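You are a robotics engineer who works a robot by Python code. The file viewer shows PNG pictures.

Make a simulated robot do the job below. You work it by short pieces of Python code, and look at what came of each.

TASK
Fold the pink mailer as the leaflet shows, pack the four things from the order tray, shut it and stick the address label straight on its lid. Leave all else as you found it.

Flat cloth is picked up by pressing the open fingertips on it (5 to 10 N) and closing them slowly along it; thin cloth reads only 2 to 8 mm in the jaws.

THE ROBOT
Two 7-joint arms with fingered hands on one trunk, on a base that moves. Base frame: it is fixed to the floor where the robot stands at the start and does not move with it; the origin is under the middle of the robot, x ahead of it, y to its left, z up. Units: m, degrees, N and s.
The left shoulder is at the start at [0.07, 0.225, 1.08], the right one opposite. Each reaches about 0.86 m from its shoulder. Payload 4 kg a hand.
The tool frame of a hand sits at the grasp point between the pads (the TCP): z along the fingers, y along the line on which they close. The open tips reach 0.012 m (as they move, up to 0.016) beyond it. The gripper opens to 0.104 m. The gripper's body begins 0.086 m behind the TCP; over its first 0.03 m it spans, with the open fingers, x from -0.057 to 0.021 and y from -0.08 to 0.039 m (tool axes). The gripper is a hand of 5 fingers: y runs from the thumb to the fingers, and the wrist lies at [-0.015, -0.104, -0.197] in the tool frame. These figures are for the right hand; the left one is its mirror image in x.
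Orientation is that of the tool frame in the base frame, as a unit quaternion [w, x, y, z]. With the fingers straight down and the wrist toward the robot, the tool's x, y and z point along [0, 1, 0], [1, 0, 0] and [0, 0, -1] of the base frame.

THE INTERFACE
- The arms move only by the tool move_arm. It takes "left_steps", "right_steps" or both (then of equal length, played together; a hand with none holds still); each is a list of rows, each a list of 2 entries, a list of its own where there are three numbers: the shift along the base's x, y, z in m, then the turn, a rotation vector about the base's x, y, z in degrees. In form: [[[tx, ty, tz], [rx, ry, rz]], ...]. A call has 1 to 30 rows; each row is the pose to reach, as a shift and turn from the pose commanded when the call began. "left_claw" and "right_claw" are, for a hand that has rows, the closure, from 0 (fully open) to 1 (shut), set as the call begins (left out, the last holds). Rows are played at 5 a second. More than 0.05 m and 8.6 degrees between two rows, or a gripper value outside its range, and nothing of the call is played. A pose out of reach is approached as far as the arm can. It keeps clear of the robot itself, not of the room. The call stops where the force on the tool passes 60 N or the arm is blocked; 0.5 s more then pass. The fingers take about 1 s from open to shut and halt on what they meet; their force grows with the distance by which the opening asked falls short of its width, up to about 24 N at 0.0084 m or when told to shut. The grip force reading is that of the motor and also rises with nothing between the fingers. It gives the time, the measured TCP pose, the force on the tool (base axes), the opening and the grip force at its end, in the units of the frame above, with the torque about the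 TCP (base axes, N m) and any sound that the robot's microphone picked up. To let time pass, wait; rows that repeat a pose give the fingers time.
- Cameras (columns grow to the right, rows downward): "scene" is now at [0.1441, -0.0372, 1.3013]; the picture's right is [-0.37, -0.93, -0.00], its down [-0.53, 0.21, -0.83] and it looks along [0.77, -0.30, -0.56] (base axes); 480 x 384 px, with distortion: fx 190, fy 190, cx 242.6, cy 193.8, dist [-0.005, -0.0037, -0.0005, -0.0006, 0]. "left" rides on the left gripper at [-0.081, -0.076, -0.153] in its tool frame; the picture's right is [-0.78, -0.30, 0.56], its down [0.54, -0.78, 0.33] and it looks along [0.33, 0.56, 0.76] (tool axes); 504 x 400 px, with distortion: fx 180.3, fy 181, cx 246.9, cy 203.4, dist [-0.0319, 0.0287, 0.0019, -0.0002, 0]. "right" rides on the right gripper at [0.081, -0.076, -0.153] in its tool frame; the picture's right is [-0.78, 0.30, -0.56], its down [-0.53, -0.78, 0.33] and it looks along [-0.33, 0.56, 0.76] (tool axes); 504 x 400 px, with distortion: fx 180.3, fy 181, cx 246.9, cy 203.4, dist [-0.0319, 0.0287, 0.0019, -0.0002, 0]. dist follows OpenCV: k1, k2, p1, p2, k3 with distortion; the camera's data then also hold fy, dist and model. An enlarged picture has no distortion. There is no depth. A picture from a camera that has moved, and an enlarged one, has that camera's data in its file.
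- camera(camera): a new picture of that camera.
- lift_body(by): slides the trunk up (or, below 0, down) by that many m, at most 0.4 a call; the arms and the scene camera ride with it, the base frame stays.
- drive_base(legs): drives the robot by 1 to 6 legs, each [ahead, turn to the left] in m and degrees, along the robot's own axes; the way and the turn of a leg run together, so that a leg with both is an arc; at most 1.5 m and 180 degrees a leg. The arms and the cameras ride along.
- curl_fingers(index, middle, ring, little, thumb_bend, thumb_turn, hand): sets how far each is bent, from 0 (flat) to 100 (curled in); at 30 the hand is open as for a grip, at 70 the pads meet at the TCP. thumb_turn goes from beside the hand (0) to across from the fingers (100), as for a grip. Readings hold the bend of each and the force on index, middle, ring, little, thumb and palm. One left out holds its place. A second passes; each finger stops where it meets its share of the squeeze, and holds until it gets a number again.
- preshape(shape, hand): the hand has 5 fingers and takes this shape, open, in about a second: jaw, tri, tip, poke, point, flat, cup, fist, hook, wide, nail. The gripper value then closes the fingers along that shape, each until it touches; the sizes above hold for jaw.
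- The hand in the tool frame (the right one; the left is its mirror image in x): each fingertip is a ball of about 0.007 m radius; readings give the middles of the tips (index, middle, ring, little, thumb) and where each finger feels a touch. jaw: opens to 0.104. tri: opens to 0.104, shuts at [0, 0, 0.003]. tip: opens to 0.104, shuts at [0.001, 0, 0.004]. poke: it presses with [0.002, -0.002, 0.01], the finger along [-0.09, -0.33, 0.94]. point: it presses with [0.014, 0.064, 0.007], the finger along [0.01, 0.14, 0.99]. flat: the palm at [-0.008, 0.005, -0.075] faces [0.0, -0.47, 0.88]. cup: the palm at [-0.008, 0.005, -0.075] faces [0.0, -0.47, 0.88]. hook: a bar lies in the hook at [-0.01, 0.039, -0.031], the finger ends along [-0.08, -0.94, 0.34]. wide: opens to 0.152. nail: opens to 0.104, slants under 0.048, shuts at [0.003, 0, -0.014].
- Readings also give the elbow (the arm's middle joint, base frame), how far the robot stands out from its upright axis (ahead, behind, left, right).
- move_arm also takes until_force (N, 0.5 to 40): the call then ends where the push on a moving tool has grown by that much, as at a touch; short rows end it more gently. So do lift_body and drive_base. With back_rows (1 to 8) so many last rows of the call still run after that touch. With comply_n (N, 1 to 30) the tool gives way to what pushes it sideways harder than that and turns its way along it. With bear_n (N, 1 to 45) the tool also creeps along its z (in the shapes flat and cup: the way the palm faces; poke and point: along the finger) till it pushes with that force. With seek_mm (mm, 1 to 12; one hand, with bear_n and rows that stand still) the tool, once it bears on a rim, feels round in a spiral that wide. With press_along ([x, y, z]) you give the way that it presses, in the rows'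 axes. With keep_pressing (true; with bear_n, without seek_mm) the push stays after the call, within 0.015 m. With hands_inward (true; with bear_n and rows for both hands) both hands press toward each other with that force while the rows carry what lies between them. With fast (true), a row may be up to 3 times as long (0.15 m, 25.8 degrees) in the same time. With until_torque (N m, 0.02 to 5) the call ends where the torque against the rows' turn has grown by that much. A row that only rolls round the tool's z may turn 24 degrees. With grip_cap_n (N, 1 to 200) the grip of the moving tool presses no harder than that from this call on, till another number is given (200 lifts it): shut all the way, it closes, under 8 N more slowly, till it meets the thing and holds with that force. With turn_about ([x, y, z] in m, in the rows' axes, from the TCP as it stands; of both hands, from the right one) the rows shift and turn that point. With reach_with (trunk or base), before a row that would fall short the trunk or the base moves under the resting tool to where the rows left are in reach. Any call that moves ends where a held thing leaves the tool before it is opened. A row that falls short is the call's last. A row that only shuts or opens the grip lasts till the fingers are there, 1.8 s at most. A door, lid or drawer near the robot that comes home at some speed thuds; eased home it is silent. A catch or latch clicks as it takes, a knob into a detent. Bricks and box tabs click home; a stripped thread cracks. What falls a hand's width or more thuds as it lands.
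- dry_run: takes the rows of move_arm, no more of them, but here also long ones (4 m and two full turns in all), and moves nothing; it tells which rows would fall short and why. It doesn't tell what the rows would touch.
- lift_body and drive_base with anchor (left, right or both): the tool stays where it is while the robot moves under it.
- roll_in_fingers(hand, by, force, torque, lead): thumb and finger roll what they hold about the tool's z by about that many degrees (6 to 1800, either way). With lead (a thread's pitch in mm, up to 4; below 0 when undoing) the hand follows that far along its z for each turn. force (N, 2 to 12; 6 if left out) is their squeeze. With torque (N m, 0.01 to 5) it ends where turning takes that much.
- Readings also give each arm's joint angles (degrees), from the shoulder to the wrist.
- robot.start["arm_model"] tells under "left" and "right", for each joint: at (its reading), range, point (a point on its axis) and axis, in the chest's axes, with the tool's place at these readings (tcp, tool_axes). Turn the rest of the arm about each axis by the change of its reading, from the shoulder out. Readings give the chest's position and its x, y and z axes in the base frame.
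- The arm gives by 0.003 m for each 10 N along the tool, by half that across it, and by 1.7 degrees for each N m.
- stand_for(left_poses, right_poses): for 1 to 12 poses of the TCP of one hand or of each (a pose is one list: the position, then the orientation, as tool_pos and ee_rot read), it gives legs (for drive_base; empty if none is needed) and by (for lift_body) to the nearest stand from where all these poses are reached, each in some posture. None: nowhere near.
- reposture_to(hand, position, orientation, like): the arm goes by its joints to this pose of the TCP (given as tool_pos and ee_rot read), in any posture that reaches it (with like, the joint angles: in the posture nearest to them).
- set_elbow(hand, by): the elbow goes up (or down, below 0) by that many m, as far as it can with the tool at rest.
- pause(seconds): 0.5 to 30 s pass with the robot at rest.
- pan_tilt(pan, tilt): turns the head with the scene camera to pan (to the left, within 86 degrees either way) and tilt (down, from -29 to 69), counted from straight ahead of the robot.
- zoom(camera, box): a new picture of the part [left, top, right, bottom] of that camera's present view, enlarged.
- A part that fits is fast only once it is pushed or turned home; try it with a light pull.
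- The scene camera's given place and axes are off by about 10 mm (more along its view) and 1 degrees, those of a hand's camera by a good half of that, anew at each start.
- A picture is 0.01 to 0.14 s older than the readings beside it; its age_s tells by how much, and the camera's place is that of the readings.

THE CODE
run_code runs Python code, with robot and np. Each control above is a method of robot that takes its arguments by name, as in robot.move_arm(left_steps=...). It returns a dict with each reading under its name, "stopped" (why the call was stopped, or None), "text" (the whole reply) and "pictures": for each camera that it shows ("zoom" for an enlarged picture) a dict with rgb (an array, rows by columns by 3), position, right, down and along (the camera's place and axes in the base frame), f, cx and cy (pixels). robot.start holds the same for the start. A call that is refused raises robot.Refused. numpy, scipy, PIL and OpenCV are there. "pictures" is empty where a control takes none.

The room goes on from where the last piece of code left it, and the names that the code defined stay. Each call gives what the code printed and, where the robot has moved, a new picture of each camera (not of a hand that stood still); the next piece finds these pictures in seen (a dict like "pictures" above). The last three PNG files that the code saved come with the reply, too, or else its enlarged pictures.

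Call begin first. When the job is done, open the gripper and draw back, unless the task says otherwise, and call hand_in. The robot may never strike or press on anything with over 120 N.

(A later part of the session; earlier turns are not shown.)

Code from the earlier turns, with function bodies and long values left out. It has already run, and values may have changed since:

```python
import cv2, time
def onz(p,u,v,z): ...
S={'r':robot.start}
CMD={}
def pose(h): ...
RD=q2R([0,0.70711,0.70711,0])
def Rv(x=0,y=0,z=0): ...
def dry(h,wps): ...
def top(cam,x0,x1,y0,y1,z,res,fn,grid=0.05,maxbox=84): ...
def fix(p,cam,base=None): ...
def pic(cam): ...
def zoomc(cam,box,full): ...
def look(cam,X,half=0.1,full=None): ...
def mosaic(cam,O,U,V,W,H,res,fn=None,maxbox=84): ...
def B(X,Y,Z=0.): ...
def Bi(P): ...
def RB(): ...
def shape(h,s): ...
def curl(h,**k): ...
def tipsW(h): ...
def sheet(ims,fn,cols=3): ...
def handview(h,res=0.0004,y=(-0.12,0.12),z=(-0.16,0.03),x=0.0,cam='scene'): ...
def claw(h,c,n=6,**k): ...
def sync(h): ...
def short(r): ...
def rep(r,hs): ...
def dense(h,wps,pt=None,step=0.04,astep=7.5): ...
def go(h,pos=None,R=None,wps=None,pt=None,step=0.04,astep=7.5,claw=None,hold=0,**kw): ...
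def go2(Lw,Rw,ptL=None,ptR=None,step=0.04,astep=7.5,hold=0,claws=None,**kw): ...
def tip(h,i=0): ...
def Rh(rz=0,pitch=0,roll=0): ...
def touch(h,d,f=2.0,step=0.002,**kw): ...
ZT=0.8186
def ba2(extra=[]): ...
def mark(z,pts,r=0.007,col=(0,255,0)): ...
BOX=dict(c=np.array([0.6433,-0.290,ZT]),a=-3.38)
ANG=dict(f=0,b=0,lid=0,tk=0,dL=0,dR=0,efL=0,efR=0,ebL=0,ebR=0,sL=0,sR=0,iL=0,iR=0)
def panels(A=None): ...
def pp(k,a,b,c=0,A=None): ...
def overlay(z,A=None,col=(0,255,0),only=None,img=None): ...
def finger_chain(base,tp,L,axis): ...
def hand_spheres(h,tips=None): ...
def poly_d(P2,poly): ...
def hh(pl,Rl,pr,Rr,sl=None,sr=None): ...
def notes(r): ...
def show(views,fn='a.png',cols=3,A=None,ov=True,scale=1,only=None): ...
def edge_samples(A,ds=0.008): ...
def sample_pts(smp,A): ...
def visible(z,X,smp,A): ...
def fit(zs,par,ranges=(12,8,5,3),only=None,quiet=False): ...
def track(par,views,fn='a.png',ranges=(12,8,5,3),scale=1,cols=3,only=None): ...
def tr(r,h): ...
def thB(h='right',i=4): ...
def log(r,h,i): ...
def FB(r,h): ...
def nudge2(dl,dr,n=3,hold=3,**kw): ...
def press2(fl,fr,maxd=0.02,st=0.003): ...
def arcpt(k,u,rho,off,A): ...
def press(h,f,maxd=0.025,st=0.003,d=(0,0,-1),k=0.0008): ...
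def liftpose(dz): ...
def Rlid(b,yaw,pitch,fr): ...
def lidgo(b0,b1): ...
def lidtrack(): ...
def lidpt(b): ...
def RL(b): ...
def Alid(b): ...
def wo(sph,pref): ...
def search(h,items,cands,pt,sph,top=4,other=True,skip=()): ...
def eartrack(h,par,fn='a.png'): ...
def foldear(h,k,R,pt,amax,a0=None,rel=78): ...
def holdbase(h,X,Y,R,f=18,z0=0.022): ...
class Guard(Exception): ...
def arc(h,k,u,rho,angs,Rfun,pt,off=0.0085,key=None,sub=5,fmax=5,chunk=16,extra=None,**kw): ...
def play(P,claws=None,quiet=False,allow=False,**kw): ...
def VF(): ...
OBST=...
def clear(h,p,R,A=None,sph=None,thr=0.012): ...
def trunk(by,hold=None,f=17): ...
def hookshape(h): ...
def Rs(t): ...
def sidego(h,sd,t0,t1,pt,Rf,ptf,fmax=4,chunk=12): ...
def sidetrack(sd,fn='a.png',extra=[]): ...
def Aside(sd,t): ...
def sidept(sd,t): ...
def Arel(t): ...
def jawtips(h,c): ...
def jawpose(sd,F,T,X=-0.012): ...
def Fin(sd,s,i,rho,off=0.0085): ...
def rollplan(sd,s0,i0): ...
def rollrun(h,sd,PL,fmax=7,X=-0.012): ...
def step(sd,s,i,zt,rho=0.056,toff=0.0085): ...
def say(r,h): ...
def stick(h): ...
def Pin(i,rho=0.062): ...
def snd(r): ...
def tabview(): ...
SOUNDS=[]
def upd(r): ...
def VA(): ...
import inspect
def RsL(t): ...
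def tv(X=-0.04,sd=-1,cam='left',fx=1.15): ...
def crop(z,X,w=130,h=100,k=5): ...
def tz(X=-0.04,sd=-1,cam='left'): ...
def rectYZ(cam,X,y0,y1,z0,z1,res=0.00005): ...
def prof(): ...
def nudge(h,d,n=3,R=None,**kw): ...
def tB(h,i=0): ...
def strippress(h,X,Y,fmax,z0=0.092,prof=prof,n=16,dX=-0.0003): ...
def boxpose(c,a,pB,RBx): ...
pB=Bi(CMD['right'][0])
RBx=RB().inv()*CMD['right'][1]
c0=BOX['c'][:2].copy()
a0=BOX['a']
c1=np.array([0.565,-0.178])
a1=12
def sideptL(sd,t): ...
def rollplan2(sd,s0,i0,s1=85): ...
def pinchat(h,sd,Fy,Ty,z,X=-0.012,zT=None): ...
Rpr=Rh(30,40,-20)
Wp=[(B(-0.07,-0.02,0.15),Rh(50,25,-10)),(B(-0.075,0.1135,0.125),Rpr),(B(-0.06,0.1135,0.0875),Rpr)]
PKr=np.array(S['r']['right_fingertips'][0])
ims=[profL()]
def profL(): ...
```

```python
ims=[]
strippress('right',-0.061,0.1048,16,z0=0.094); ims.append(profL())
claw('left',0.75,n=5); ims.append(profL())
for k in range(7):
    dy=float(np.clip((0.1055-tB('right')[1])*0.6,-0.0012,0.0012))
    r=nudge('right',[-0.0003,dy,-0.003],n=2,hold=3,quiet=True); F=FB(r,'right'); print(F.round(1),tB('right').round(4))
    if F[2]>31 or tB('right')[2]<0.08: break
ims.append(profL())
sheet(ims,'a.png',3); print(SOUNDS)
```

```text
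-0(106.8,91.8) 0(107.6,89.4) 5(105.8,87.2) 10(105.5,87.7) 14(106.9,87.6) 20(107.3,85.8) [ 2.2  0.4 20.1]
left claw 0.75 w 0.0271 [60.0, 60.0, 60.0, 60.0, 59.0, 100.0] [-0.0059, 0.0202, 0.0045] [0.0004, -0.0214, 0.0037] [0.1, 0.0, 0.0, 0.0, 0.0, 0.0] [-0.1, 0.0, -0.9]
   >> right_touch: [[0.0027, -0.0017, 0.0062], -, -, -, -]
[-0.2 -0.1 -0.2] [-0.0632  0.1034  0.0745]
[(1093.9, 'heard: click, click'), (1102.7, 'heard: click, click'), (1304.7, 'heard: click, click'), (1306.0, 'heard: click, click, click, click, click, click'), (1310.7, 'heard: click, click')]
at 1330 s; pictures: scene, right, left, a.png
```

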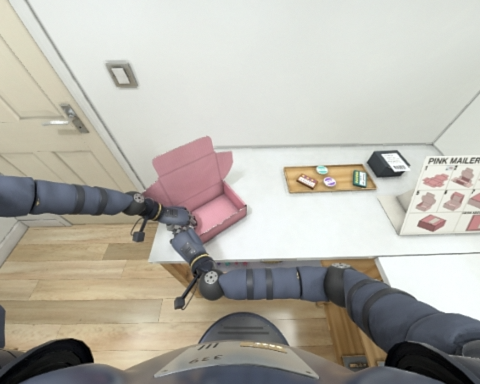

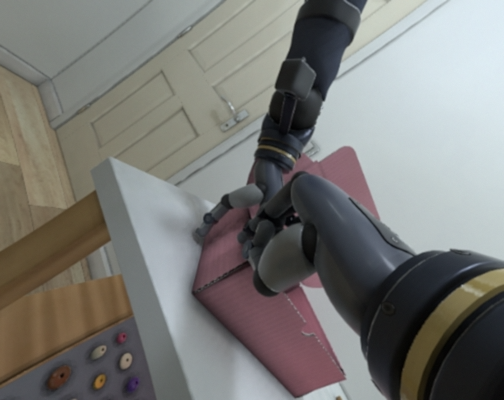

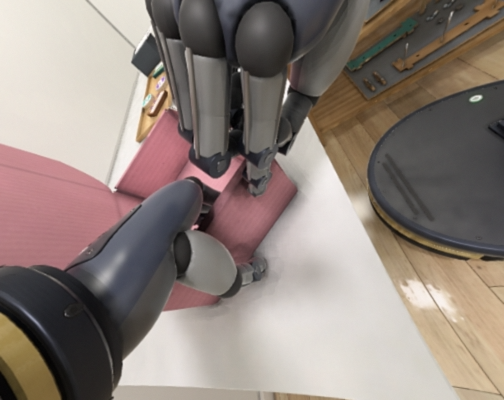

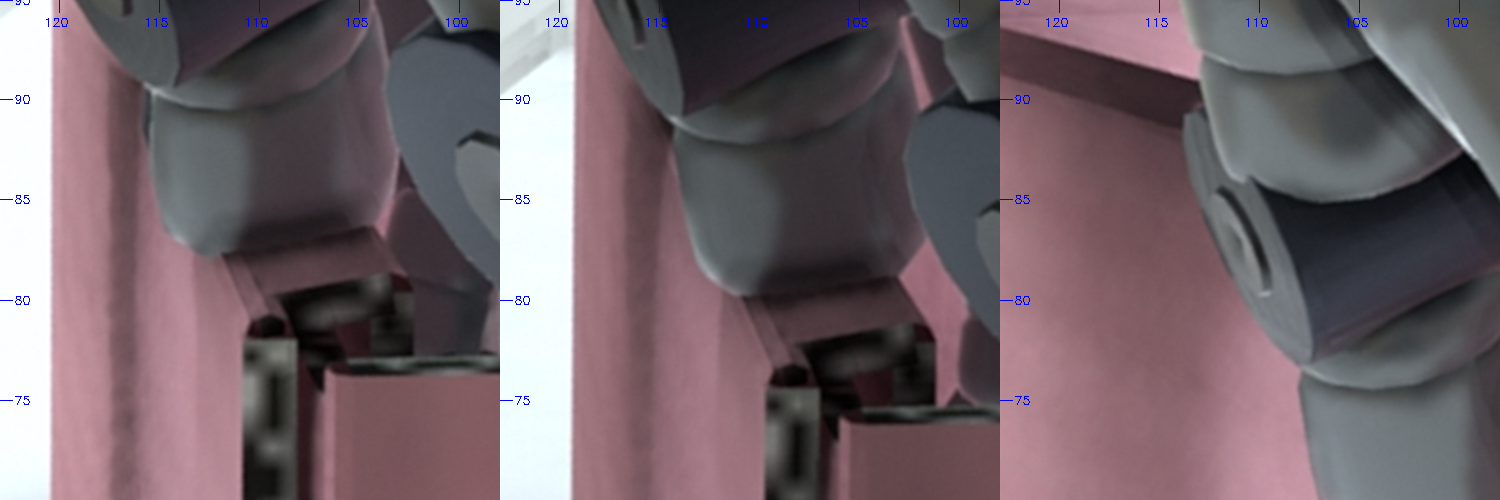

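```python
print(S['r']['left_finger forces'],S['r']['right_finger forces'],FB(S['r'],'left'))
nudge('right',[-0.012,0.004,0.05],quiet=True)
z1=look('scene',B(0.0,0,0.05),0.3); z2=look('right',B(-0.05,0.03,0.04),0.2); z3=look('left',B(0,0.08,0.04),0.2)
sheet([cv2.resize(z['rgb'],None,fx=1.18,fy=1.18) for z in(z1,z2,z3)],'a.png',3)
```

```text
[0.1, 0.0, 0.1, 0.0, 0.0, 0.0] [0.1, 0.1, 0.0, 0.0, 0.1, 0.0] [-0.1835 -0.2155 -0.1   ]
at 1332 s; pictures: scene, right, a.png
```

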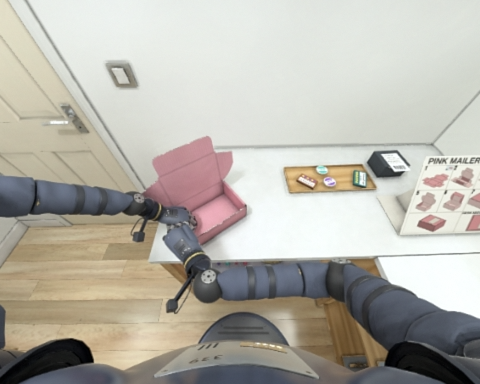

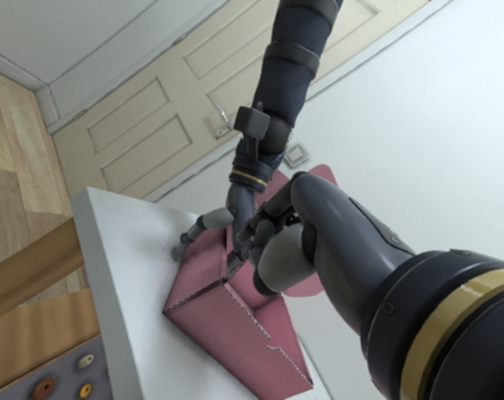

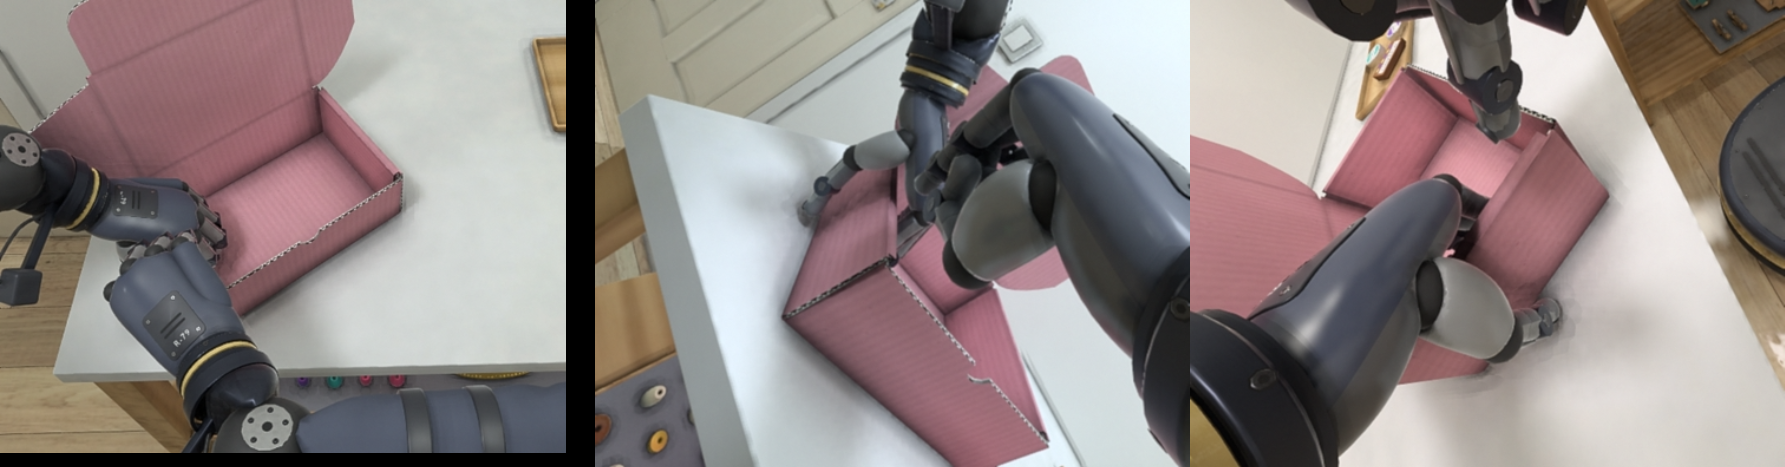

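```python
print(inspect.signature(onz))
a_=onz(z1,402/1.18,210/1.18,ZT); b_=onz(z2,(785-595)/1.18,317/1.18,ZT); print(a_,b_,np.linalg.norm(a_-b_))
d=(b_-a_)[:2]; ang=np.degrees(np.arctan2(d[1],d[0]))-90; m=(a_+b_)/2
BOX['a']=ang; BOX['c']=m+Rv(z=ang).apply([0.079,0,0]); BOX['c'][2]=ZT; print(BOX)
zs=track(['x','y','a','f','b','lid'],[('scene',B(0.0,0,0.07),0.28),('left',B(-0.03,0.05,0.05),0.18),('right',B(-0.07,0.04,0.04),0.16)],fn='b.png')
print(BOX,tB('left',0),tB('left',3),tB('left',4),tB('right'))
sheet([rectYZ('right',-0.074,0.13,0.10,0.065,0.095)],'a.png',1)
```

```text
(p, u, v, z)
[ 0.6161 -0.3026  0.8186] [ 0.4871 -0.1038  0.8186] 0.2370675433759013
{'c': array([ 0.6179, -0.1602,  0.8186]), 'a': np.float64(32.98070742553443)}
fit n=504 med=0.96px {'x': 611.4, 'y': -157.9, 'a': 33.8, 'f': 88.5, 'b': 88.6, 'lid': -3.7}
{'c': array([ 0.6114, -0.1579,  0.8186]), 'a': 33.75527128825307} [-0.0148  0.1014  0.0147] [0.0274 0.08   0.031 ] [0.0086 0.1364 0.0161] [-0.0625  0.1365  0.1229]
at 1332 s; pictures: b.png, a.png
```

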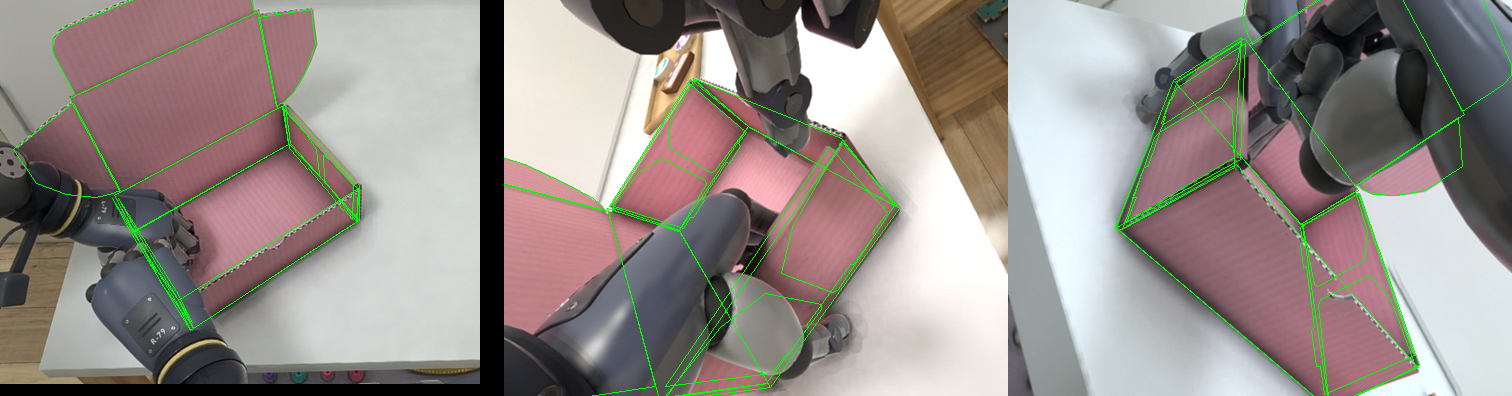

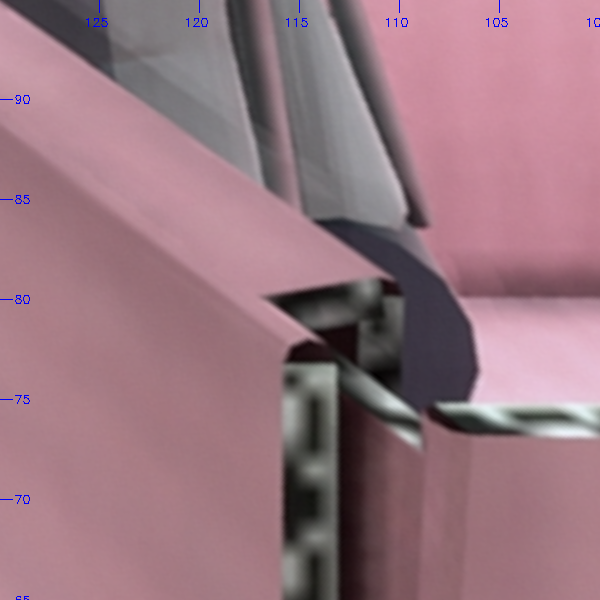

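```python
go('right',np.array([0.43,-0.40,1.02]),Rv(z=35)*Rv(y=-25)*RD,quiet=True)
go('left',B(-0.008,0.1150,0.022),Rh(-90,0),step=0.004,astep=4,hold=2)
claw('left',0.88,n=4); claw('left',0.96,n=4)
zs=track(['x','y','a'],[('scene',B(0.0,0,0.07),0.28),('left',B(-0.05,0.08,0.05),0.15)],fn=None)
pB=Bi(CMD['left'][0]); RBx=RB().inv()*CMD['left'][1]
c0=BOX['c'][:2].copy(); a0=BOX['a']; c1=np.array([0.565,-0.28]); a1=-3.5
Wb=[boxpose(c0+(c1-c0)*t,a0+(a1-a0)*t,pB,RBx) for t in np.linspace(0,1,15)[1:]]
dry('left',Wb[3::5]); print(Bi(CMD['right'][0]))
```

```text
>> right hand out of reach, approached as far as the arm can: row 8 (row 8: joint 4 at its end (1 is at the shoulder); short by 0.034 m and 3.0 degrees)
Traceback (most recent call last):
  File "code173", line 2, in <module>
    go('right',np.array([0.43,-0.40,1.02]),Rv(z=35)*Rv(y=-25)*RD,quiet=True)
    ~~^^^^^^^^^^^^^^^^^^^^^^^^^^^^^^^^^^^^^^^^^^^^^^^^^^^^^^^^^^^^^^^^^^^^^^
  File "code25", line 43, in go
    return play({h:P},{h:claw} if claw is not None else None,**kw)
  File "code80", line 5, in play
    if not allow and ('out of reach' in r['text'] or (r['stopped'] and 'until_force' not in kw)): raise Guard('short: '+str(r['stopped']))
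                                                                                                  ^^^^^^^^^^^^^^^^^^^^^^^^^^^^^^^^^^^^^^^^
Guard: short: None
at 1334 s; pictures: scene, right
```

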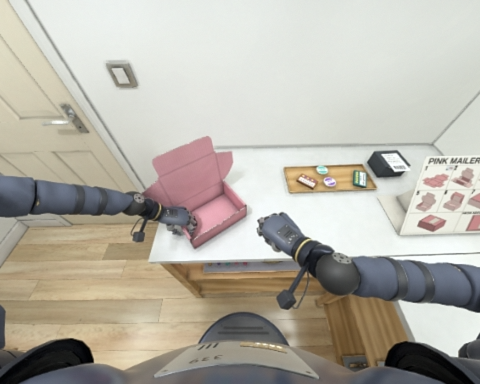

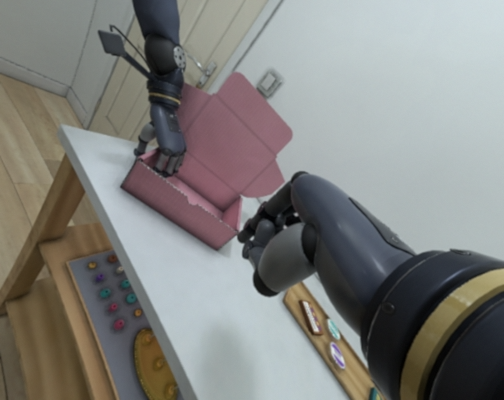

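```python
sync('right'); print(pose('right')[0])
go('left',B(-0.008,0.1150,0.022),Rh(-90,0),step=0.004,astep=4,hold=2)
claw('left',0.88,n=4); claw('left',0.96,n=4)
zs=track(['x','y','a'],[('scene',B(0.0,0,0.07),0.28),('left',B(-0.05,0.08,0.05),0.15),('right',B(0,0,0.05),0.2)],fn=None)
pB=Bi(CMD['left'][0]); RBx=RB().inv()*CMD['left'][1]
c0=BOX['c'][:2].copy(); a0=BOX['a']; c1=np.array([0.565,-0.28]); a1=-3.5
Wb=[boxpose(c0+(c1-c0)*t,a0+(a1-a0)*t,pB,RBx) for t in np.linspace(0,1,15)[1:]]
dry('left',Wb[3::5]); print(pB)
```

```text
[ 0.4415 -0.3299  1.0049]
t1336 | l tcpB [-0.0092  0.1163  0.0223] idxB [-0.0151  0.0961  0.0178] F [-0.2  0.3  0.2] ff [0.0, 0.0, 0.0, 0.0, 0.1, 0.1] w 0.0266 
left claw 0.88 w 0.0109 [65.0, 65.0, 65.0, 66.0, 66.0, 100.0] [-0.006, 0.0133, 0.0042] [-0.0004, -0.0153, 0.0027] [0.0, 0.1, 0.0, 0.0, 0.0, 0.1] [1.0, -0.5, -0.1]
left claw 0.96 w 0.0079 [68.0, 68.0, 69.0, 70.0, 67.0, 100.0] [-0.006, 0.0097, 0.0042] [-0.0006, -0.0106, 0.0011] [6.0, 1.7, 1.8, 0.3, 9.5, 0.0] [1.0, -0.2, 0.0]
   >> left_touch: [[-0.0054, 0.0053, 0.0042], [0.0101, 0.0035, 0.0033], [0.0279, 0.0038, 0.0003], -, [-0.0003, -0.0044, 0.0018]]
fit n=649 med=0.58px {'x': 615.9, 'y': -152.0, 'a': 37.2}
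every row is in reach
left fingertips at the last pose, as now bent (base frame): [[0.556, -0.177, 0.837], [0.573, -0.179, 0.838], [0.589, -0.18, 0.841], [0.605, -0.181, 0.853], [0.564, -0.157, 0.839]]
[-0.0081  0.1133  0.022 ]
at 1340 s; pictures: scene, left, 2024_zoom.png, 2026_zoom.png, 2028_zoom.png
```

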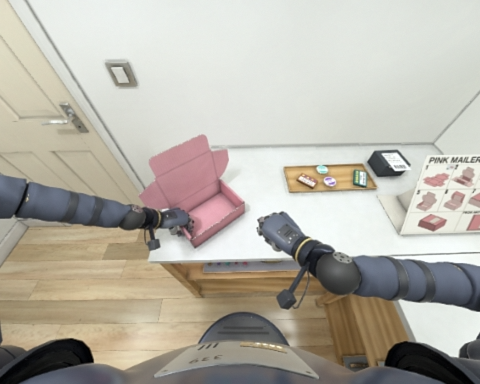

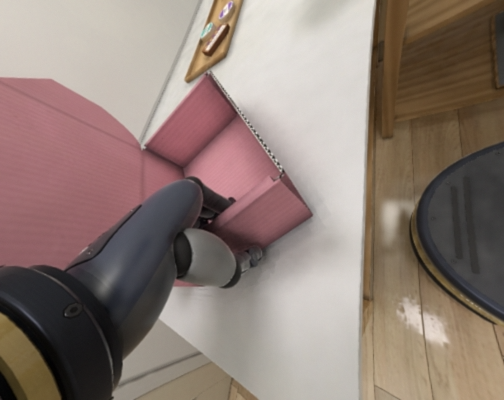

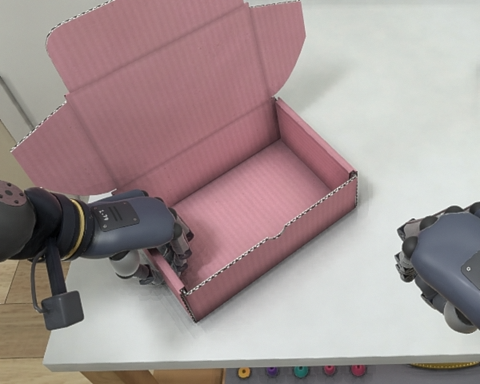

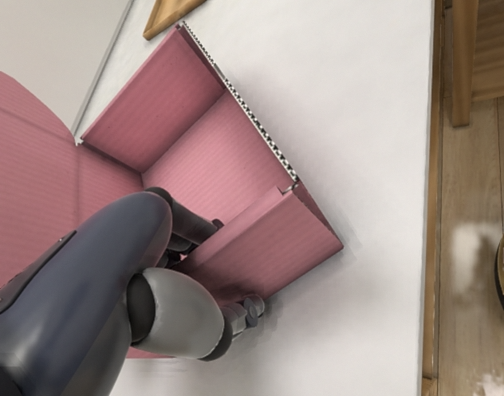

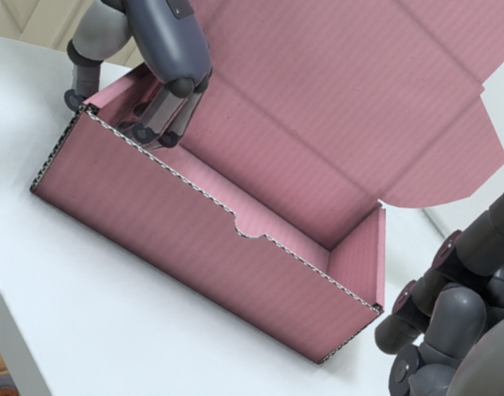

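```python
go('left',wps=Wb,hold=3)
BOX['c']=np.array([*c1,ZT]); BOX['a']=a1
zs=track(['x','y','a'],[('scene',B(0.0,0,0.07),0.28),('left',B(-0.05,0.05,0.05),0.18),('right',B(0,0.03,0.05),0.2)],fn=None)
PKr=np.array(S['r']['right_fingertips'][0]); Rpr=Rh(30,40,-20)
Wp=[(B(-0.09,0.03,0.15),Rh(35,32,-10)),(B(-0.075,0.108,0.125),Rpr),(B(-0.06,0.108,0.102),Rpr)]
for P,R in Wp:
    p=P-R.apply(PKr); print(clear('right',p,R,thr=0.012),hh(*pose('left'),p,R))
go('right',wps=Wp,pt=PKr,step=0.02,hold=3)
def profL(): return rectYZ('right',-0.074,0.125,0.10,0.07,0.095)
sheet([profL(),rectYZ('right',-0.058,0.125,0.10,0.075,0.10)],'a.png',2); print(S['r']['left_finger forces'],FB(S['r'],'left'))
```

```text
t1344 | l tcpB [-0.0521  0.0206  0.0228] idxB [-0.0632  0.0177  0.0187] F [0.1 0.1 0.2] ff [4.9, 1.5, 0.4, 0.1, 7.0, 0.0] w 0.0066 
   >> left_touch: [[-0.0071, 0.0052, 0.004], [0.0096, 0.0035, 0.003], [0.0259, 0.0009, 0.0005], -, [0.0007, -0.0039, 0.0023]]
fit n=480 med=1.07px {'x': 573.8, 'y': -280.7, 'a': 0.2}
{} (80, 'palm', 'idx2')
{} (35, 'palm', 'idx2')
{} (20, 'palm', 'idx2')
t1347 | r tcpB [-0.06    0.1044  0.1038] idxB [-0.0599  0.1066  0.1013] F [ 0.3  0.1 -0. ] ff [0.0, 0.0, 0.0, 0.1, 0.0, 0.0] w 0.0000 
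   >> left_touch: [[-0.0068, 0.0048, 0.0045], [0.0097, 0.003, 0.0026], [0.0259, 0.0013, -0.0009], -, [0.0004, -0.0051, 0.0028]]
[5.0, 1.2, 0.5, 0.1, 6.4, 0.0] [-0.0997  0.0903 -0.15  ]
at 1347 s; pictures: scene, right, left, a.png
```

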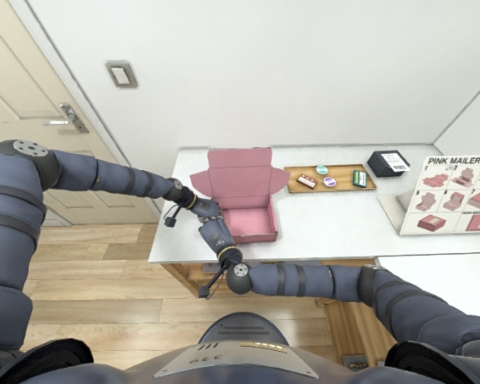

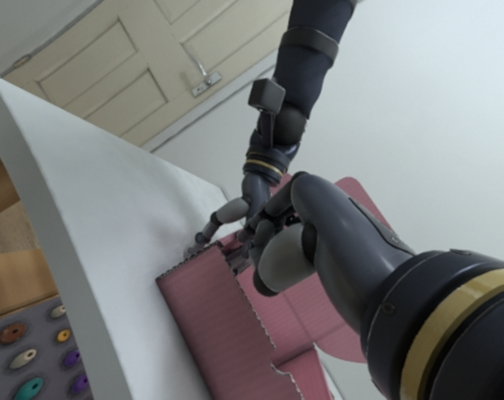

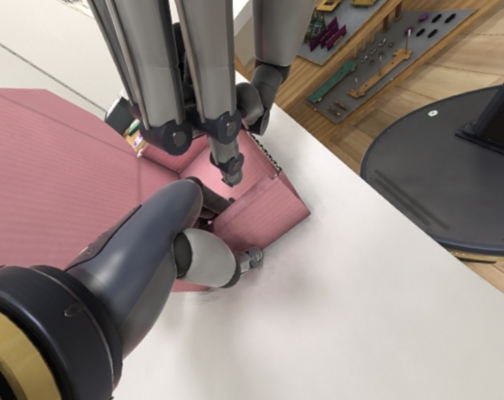

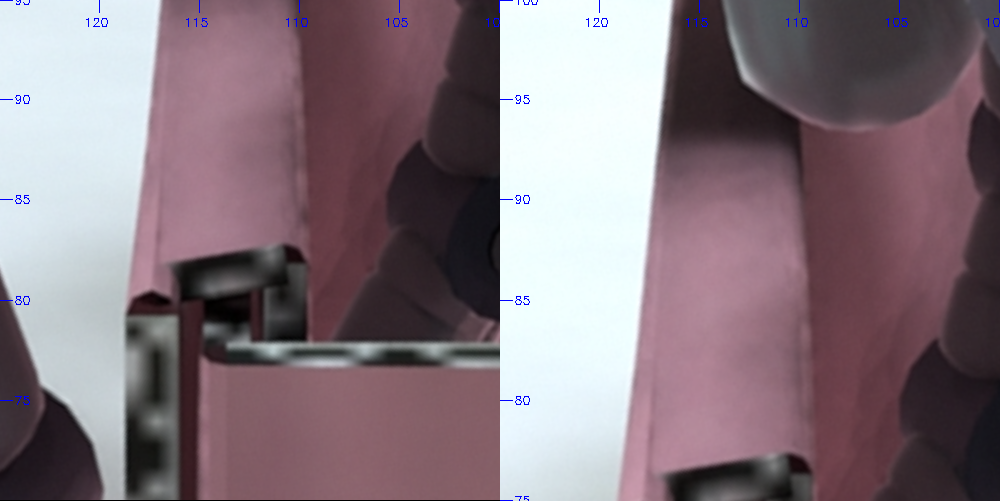

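```python
ims=[]
strippress('right',-0.060,0.1085,9,z0=0.094); ims.append(profL())
def morepress(h,Y,fmax,n=8):
    for k in range(n):
        dy=float(np.clip((Y-tB(h)[1])*0.6,-0.0012,0.0012))
        r=nudge(h,[-0.0005,dy,-0.003],n=2,hold=3,quiet=True); F=FB(r,h); oh='left' if h=='right' else 'right'
        print(F.round(1),tB(h).round(4),FB(r,oh).round(1))
        if F[2]>fmax or tB(h)[2]<0.081: break
morepress('right',0.109,17); ims.append(profL())
sheet(ims,'a.png',3); print(SOUNDS[5:])
```

```text
-0(110.4,89.3) 1(110.5,89.4) 4(107.6,88.7) 11(110.7,88.5) [ 2.  -0.9 11.5]
[ 0.2 -1.5 16.8] [-0.0603  0.107   0.0882] [ 1.1  0.6 -0.4]
[-0.2 -1.9 21. ] [-0.0601  0.1097  0.0887] [ 1.7  1.1 -0.3]
[]
at 1358 s; pictures: scene, right, a.png
```

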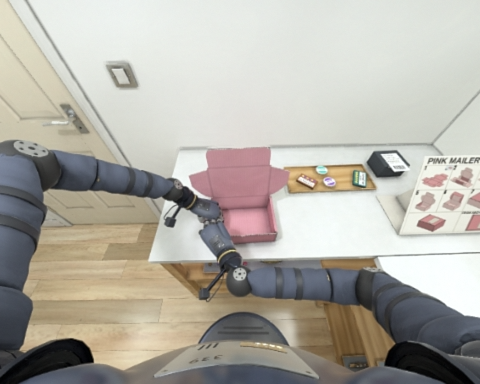

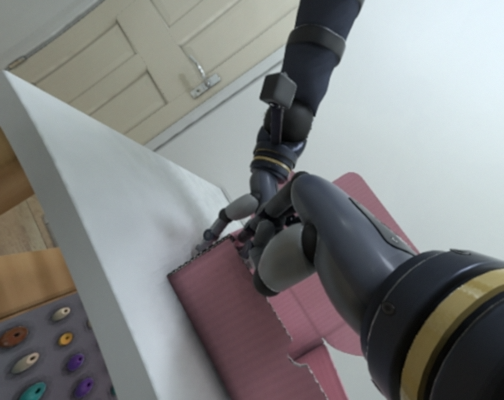

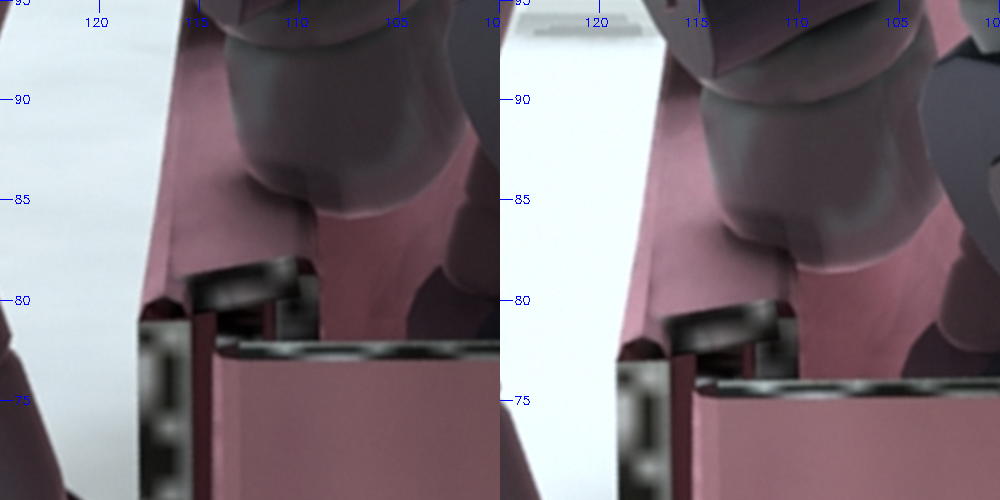

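```python
ims=[]
morepress('right',0.1102,32); ims.append(profL())
r=upd(robot.pause(seconds=8)); print(FB(r,'right'),FB(r,'left'),r['left_finger forces']); ims.append(profL())
sheet(ims,'a.png',3); print(SOUNDS[5:])
```

```text
[-2.  -2.2 22.1] [-0.0601  0.1116  0.0877] [ 2.5  1.8 -0.3]
[-4.1 -1.6 25.4] [-0.0589  0.1142  0.0853] [2.7 2.6 0.2]
[-2.3 -2.3 27.5] [-0.0587  0.1106  0.0854] [ 2.3  2.1 -0.2]
[-1.7 -2.1 31.8] [-0.0599  0.1118  0.0839] [2.2 2.3 0.2]
[-2.5 -2.7 34.8] [-0.0585  0.1105  0.0837] [ 2.7  2.  -0.1]
[ 0.6806 -2.7224 37.35  ] [2.3356 1.612  0.07  ] [1.9, 0.7, 0.0, 0.0, 4.5, 0.0]
[]
at 1373 s; pictures: scene, right, a.png
```

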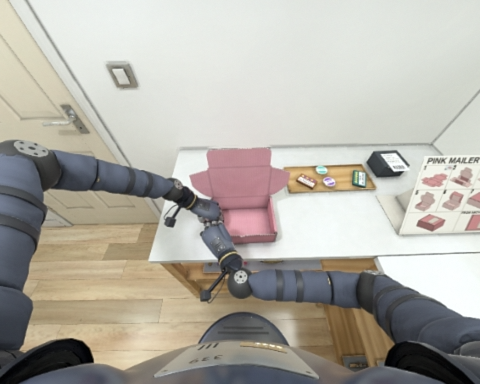

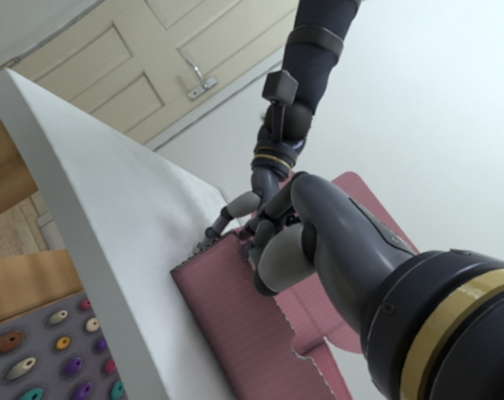

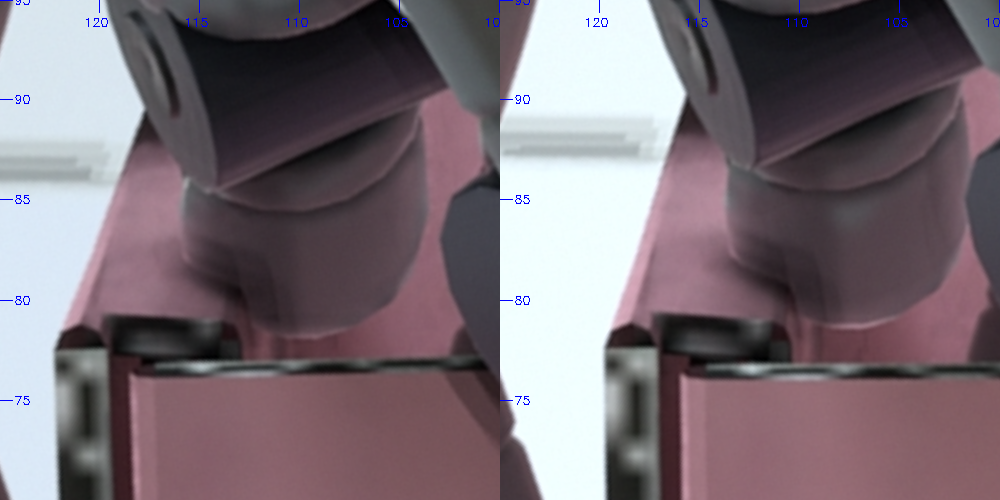

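```python
for dz in(0.014,0.014,0.016):
    r=nudge('right',[0.0015,0.002,dz],n=3,hold=3,quiet=True); print(FB(r,'right').round(1),tB('right').round(4))
claw('left',0.6,n=5)
ims=[profL()]
go('right',wps=[(B(-0.08,0.09,0.135),Rh(30,40,-20)),(B(-0.06,-0.02,0.16),Rh(55,20,-5)),(B(-0.03,-0.09,0.15),Rh(75,10))],pt=PKr,step=0.03,hold=2)
nudge('left',[0,0,0.11],quiet=True)
go('left',B(-0.03,0.10,0.15),Rh(-75,10),hold=2)
zs=track(['x','y','a','f','b','lid','dL','dR','tk'],[('scene',B(0.0,0,0.1),0.3),('left',B(0,-0.03,0.05),0.2),('right',B(0,0.03,0.05),0.2)],fn='b.png')
ims+=[cv2.resize(look('right',B(0,0.11,0.01),0.08)['rgb'],None,fx=1.25,fy=1.25),cv2.resize(look('left',B(0,-0.11,0.01),0.08)['rgb'],None,fx=1.25,fy=1.25)]
sheet(ims,'a.png',3); print(BOX,ANG)
```

```text
[ 5.7  1.3 20.8] [-0.0617  0.1081  0.0845]
[0.  0.  0.2] [-0.0608  0.1091  0.0884]
[-0.3  0.1  0. ] [-0.0576  0.1126  0.1039]
left claw 0.6 w 0.0401 [54.0, 54.0, 54.0, 54.0, 55.0, 100.0] [-0.0058, 0.0282, 0.0042] [-0.0005, -0.0292, 0.0026] [0.0, 0.1, 0.1, 0.0, 0.1, 0.1] [-0.6, -0.2, -0.2]
t1384 | r tcpB [-0.0263 -0.0917  0.1515] idxB [-0.029  -0.0897  0.1483] F [-0.2 -0.3 -0.1] ff [0.0, 0.1, 0.0, 0.0, 0.1, 0.0] w 0.0000 
t1386 | l tcpB [-0.0309  0.0996  0.1507] idxB [-0.0292  0.0706  0.1515] F [-0.2 -0.2  0.3] ff [0.0, 0.0, 0.1, 0.0, 0.0, 0.1] w 0.0401 
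fit n=695 med=0.89px {'x': 570.4, 'y': -282.0, 'a': -1.6, 'f': 88.6, 'b': 87.9, 'lid': -3.5, 'dL': -1.3, 'dR': 0.1, 'tk': 3.9}
{'c': array([ 0.5704, -0.282 ,  0.8186]), 'a': -1.5708063703476471} {'f': 88.5708724603113, 'b': 87.90056174994028, 'lid': -3.4669512456772806, 'tk': 3.8822082667580835, 'dL': -1.3361523098138313, 'dR': 0.0937815283685644, 'efL': 86.42319078170374, 'efR': 88.3418677479633, 'ebL': 87.63102293321867, 'ebR': 89.06955878420798, 'sL': 90, 'sR': 90, 'iL': 180, 'iR': 180}
at 1386 s; pictures: scene, right, left, b.png, a.png
```

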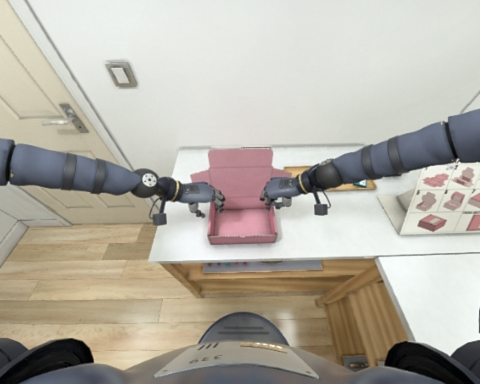

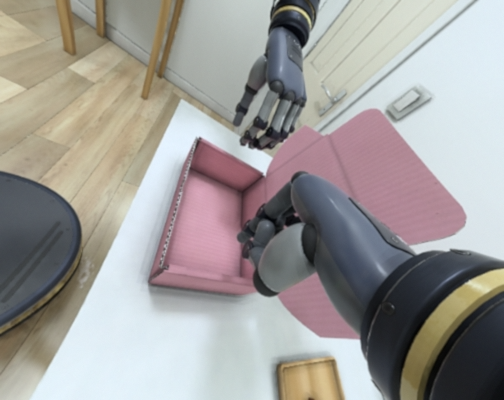

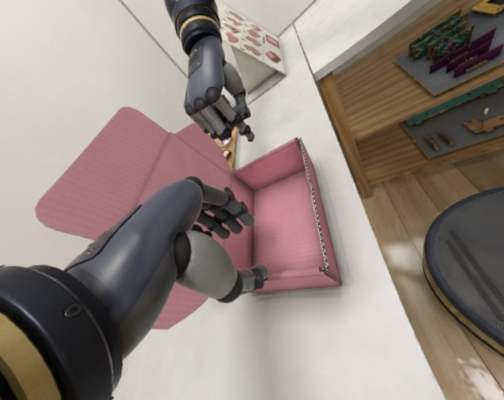

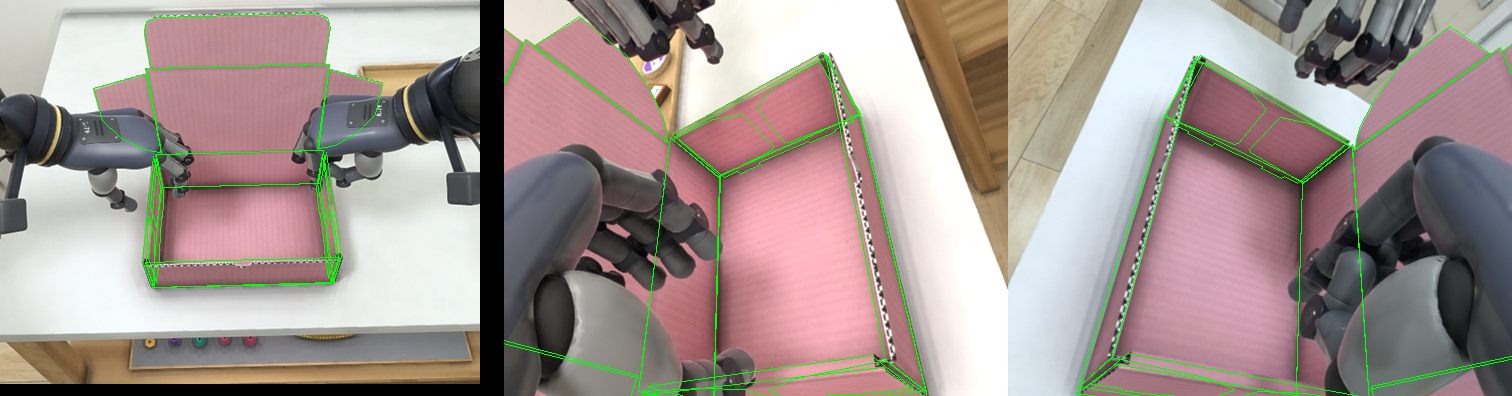

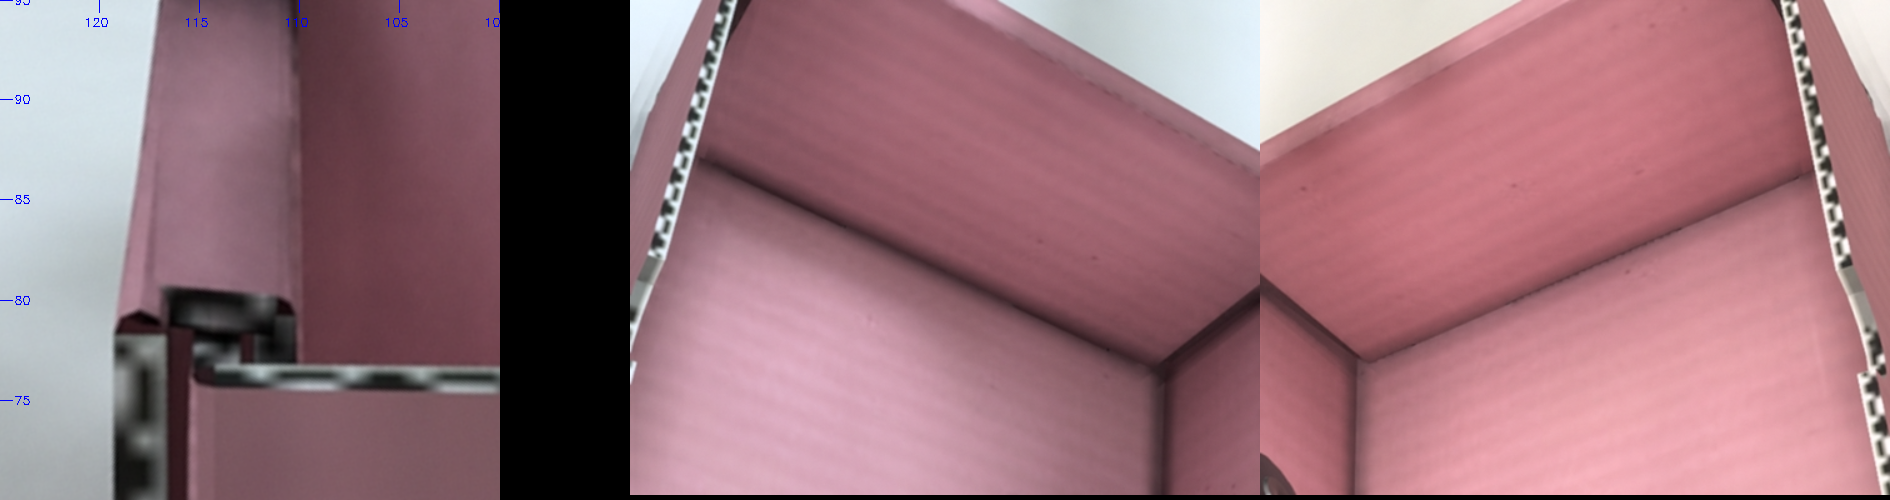

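```python
go('left',B(-0.05,0.22,0.17),Rh(-70,10),quiet=True)
go('right',wps=[(B(-0.04,-0.16,0.17),Rh(70,10)),(np.array([0.60,-0.62,1.0]),Rv(z=25)*Rv(y=-20)*RD)],hold=2)
shape('right','jaw')
upd(robot.pan_tilt(pan=-25,tilt=48))
print(S['r']['right_joint angles'])
im=top('scene',0.66,0.98,-1.0,-0.46,ZT+0.02,0.0004,'b.png')
z=look('right',np.array([0.81,-0.72,ZT+0.02]),0.25)
sheet([cv2.resize(z['rgb'],None,fx=1.7,fy=1.7)],'a.png',1)
```

```text
t1390 | r tcpB [ 0.0387 -0.3364  0.181 ] idxB [ 0.0389 -0.3328  0.178 ] F [ 0.5 -0.6 -0.3] ff [0.0, 0.1, 0.1, 0.0, 0.0, 0.0] w 0.0000 
right jaw [33.0, 35.0, 37.0, 40.0, 34.0, 98.0] [[0.0038, 0.0534, 0.0037], [-0.0111, 0.0518, 0.0037], [-0.0261, 0.0487, 0.0014], [-0.0453, 0.0487, -0.0155], [0.0008, -0.0568, 0.0031]] 0.0945
[111.9, 73.0, -143.7, 105.5, -10.7, -1.4, 98.9]
at 1396 s; pictures: scene, right, left, b.png, a.png
```

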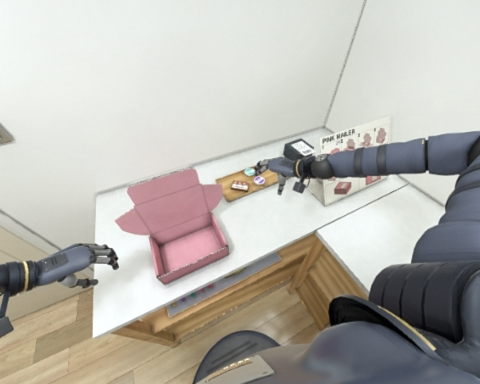

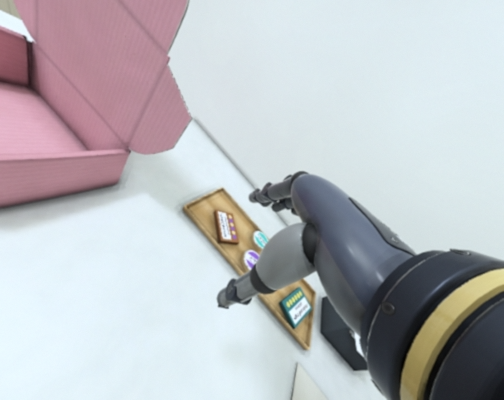

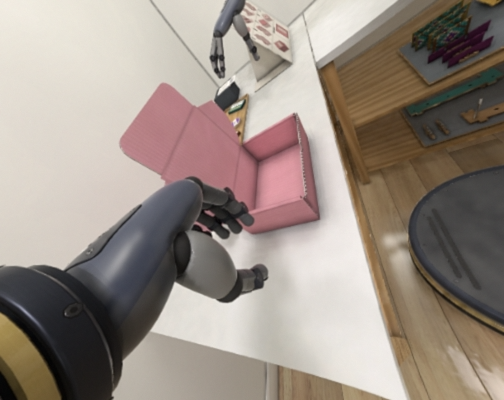

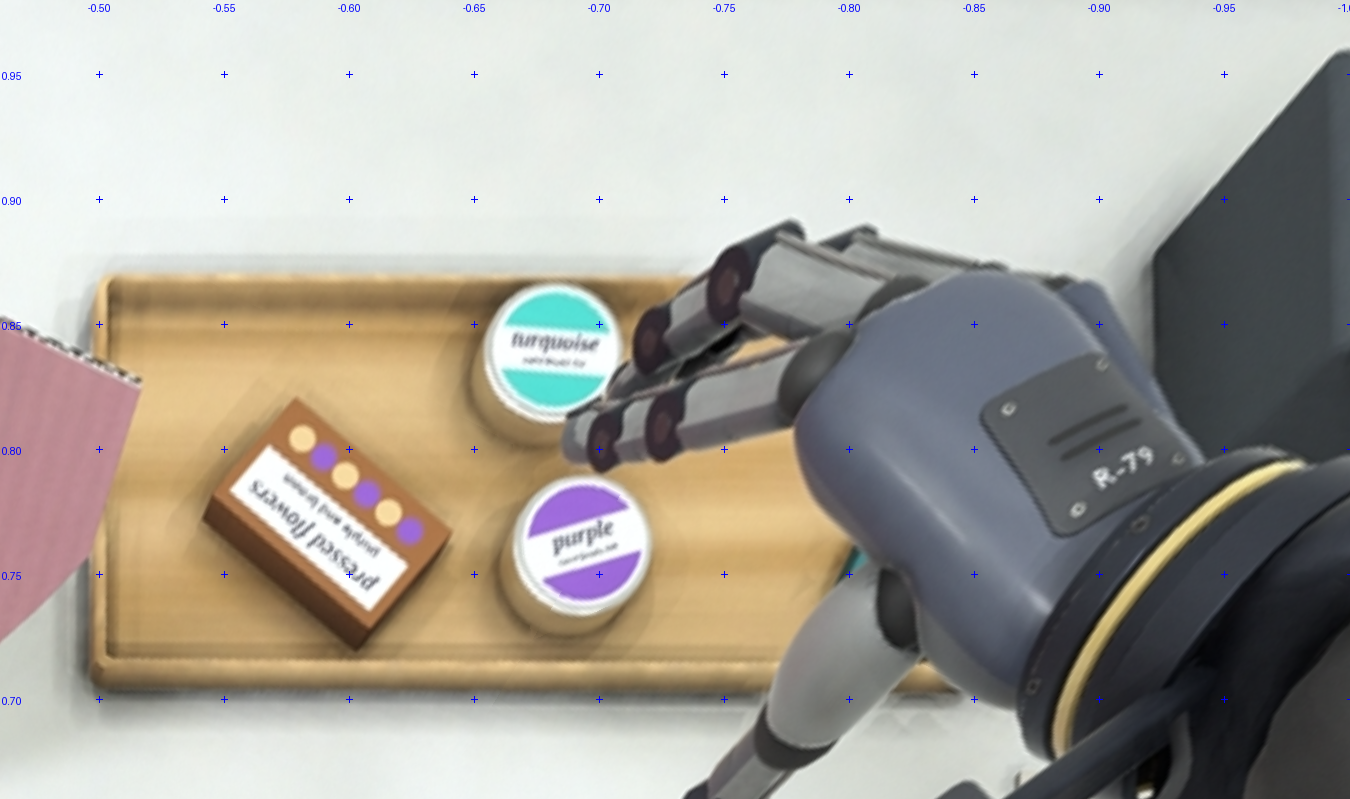

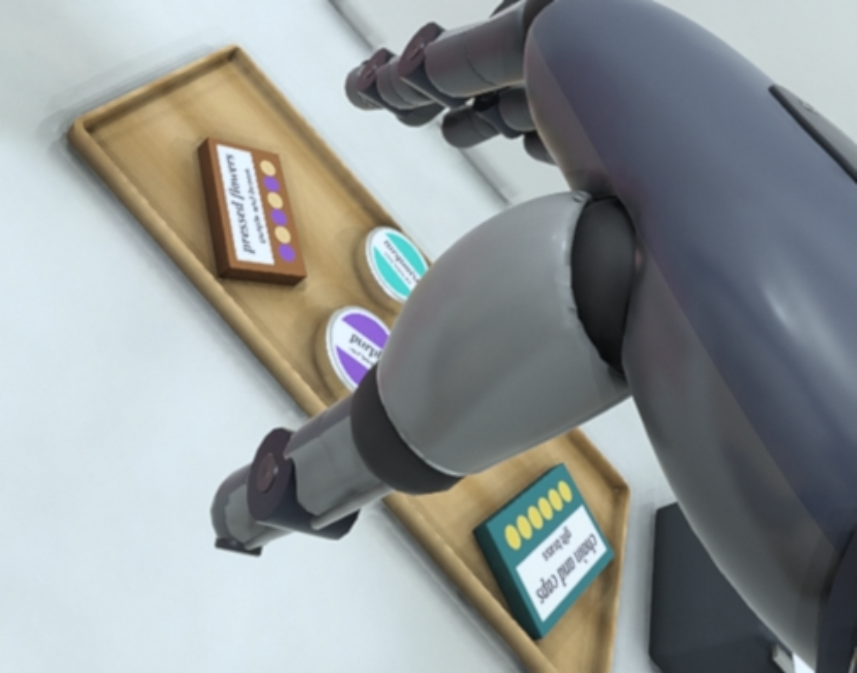

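```python
trunk(-0.06)
Rt=Rv(z=10)*Rv(y=-15)*RD
dry('right',[(np.array([0.74,-0.72,0.99]),Rt),(np.array([0.76,-0.80,1.0]),Rv(z=-5)*Rv(y=-20)*RD)])
print(OBST)
```

```text
   >> right hand out of reach, approached as far as the arm can: row 1
chest [0.0721, -0.2557, 1.2894] [107.9, 69.8, -135.6, 114.8, -49.5, 23.9, 118.5] [114.4, 72.7, -145.9, 105.8, -15.0, -1.4, 103.9]
every row is in reach
right fingertips at the last pose, as now bent (base frame): [[0.813, -0.799, 1.015], [0.816, -0.816, 1.017], [0.813, -0.832, 1.021], [0.803, -0.847, 1.038], [0.705, -0.795, 0.979]]
{'tray': ([0.718, -0.92, 0.8186], [0.905, -0.5, 0.8636]), 'leaflet': ([0.47, -1.3, 0.8186], [0.7, -0.872, 1.09]), 'printer': ([0.78, -1.12, 0.8186], [0.93, -0.93, 0.9186]), 'wall': ([1.045, -1.5, 0], [1.2, 1, 2.5])}
at 1399 s; pictures: scene
```

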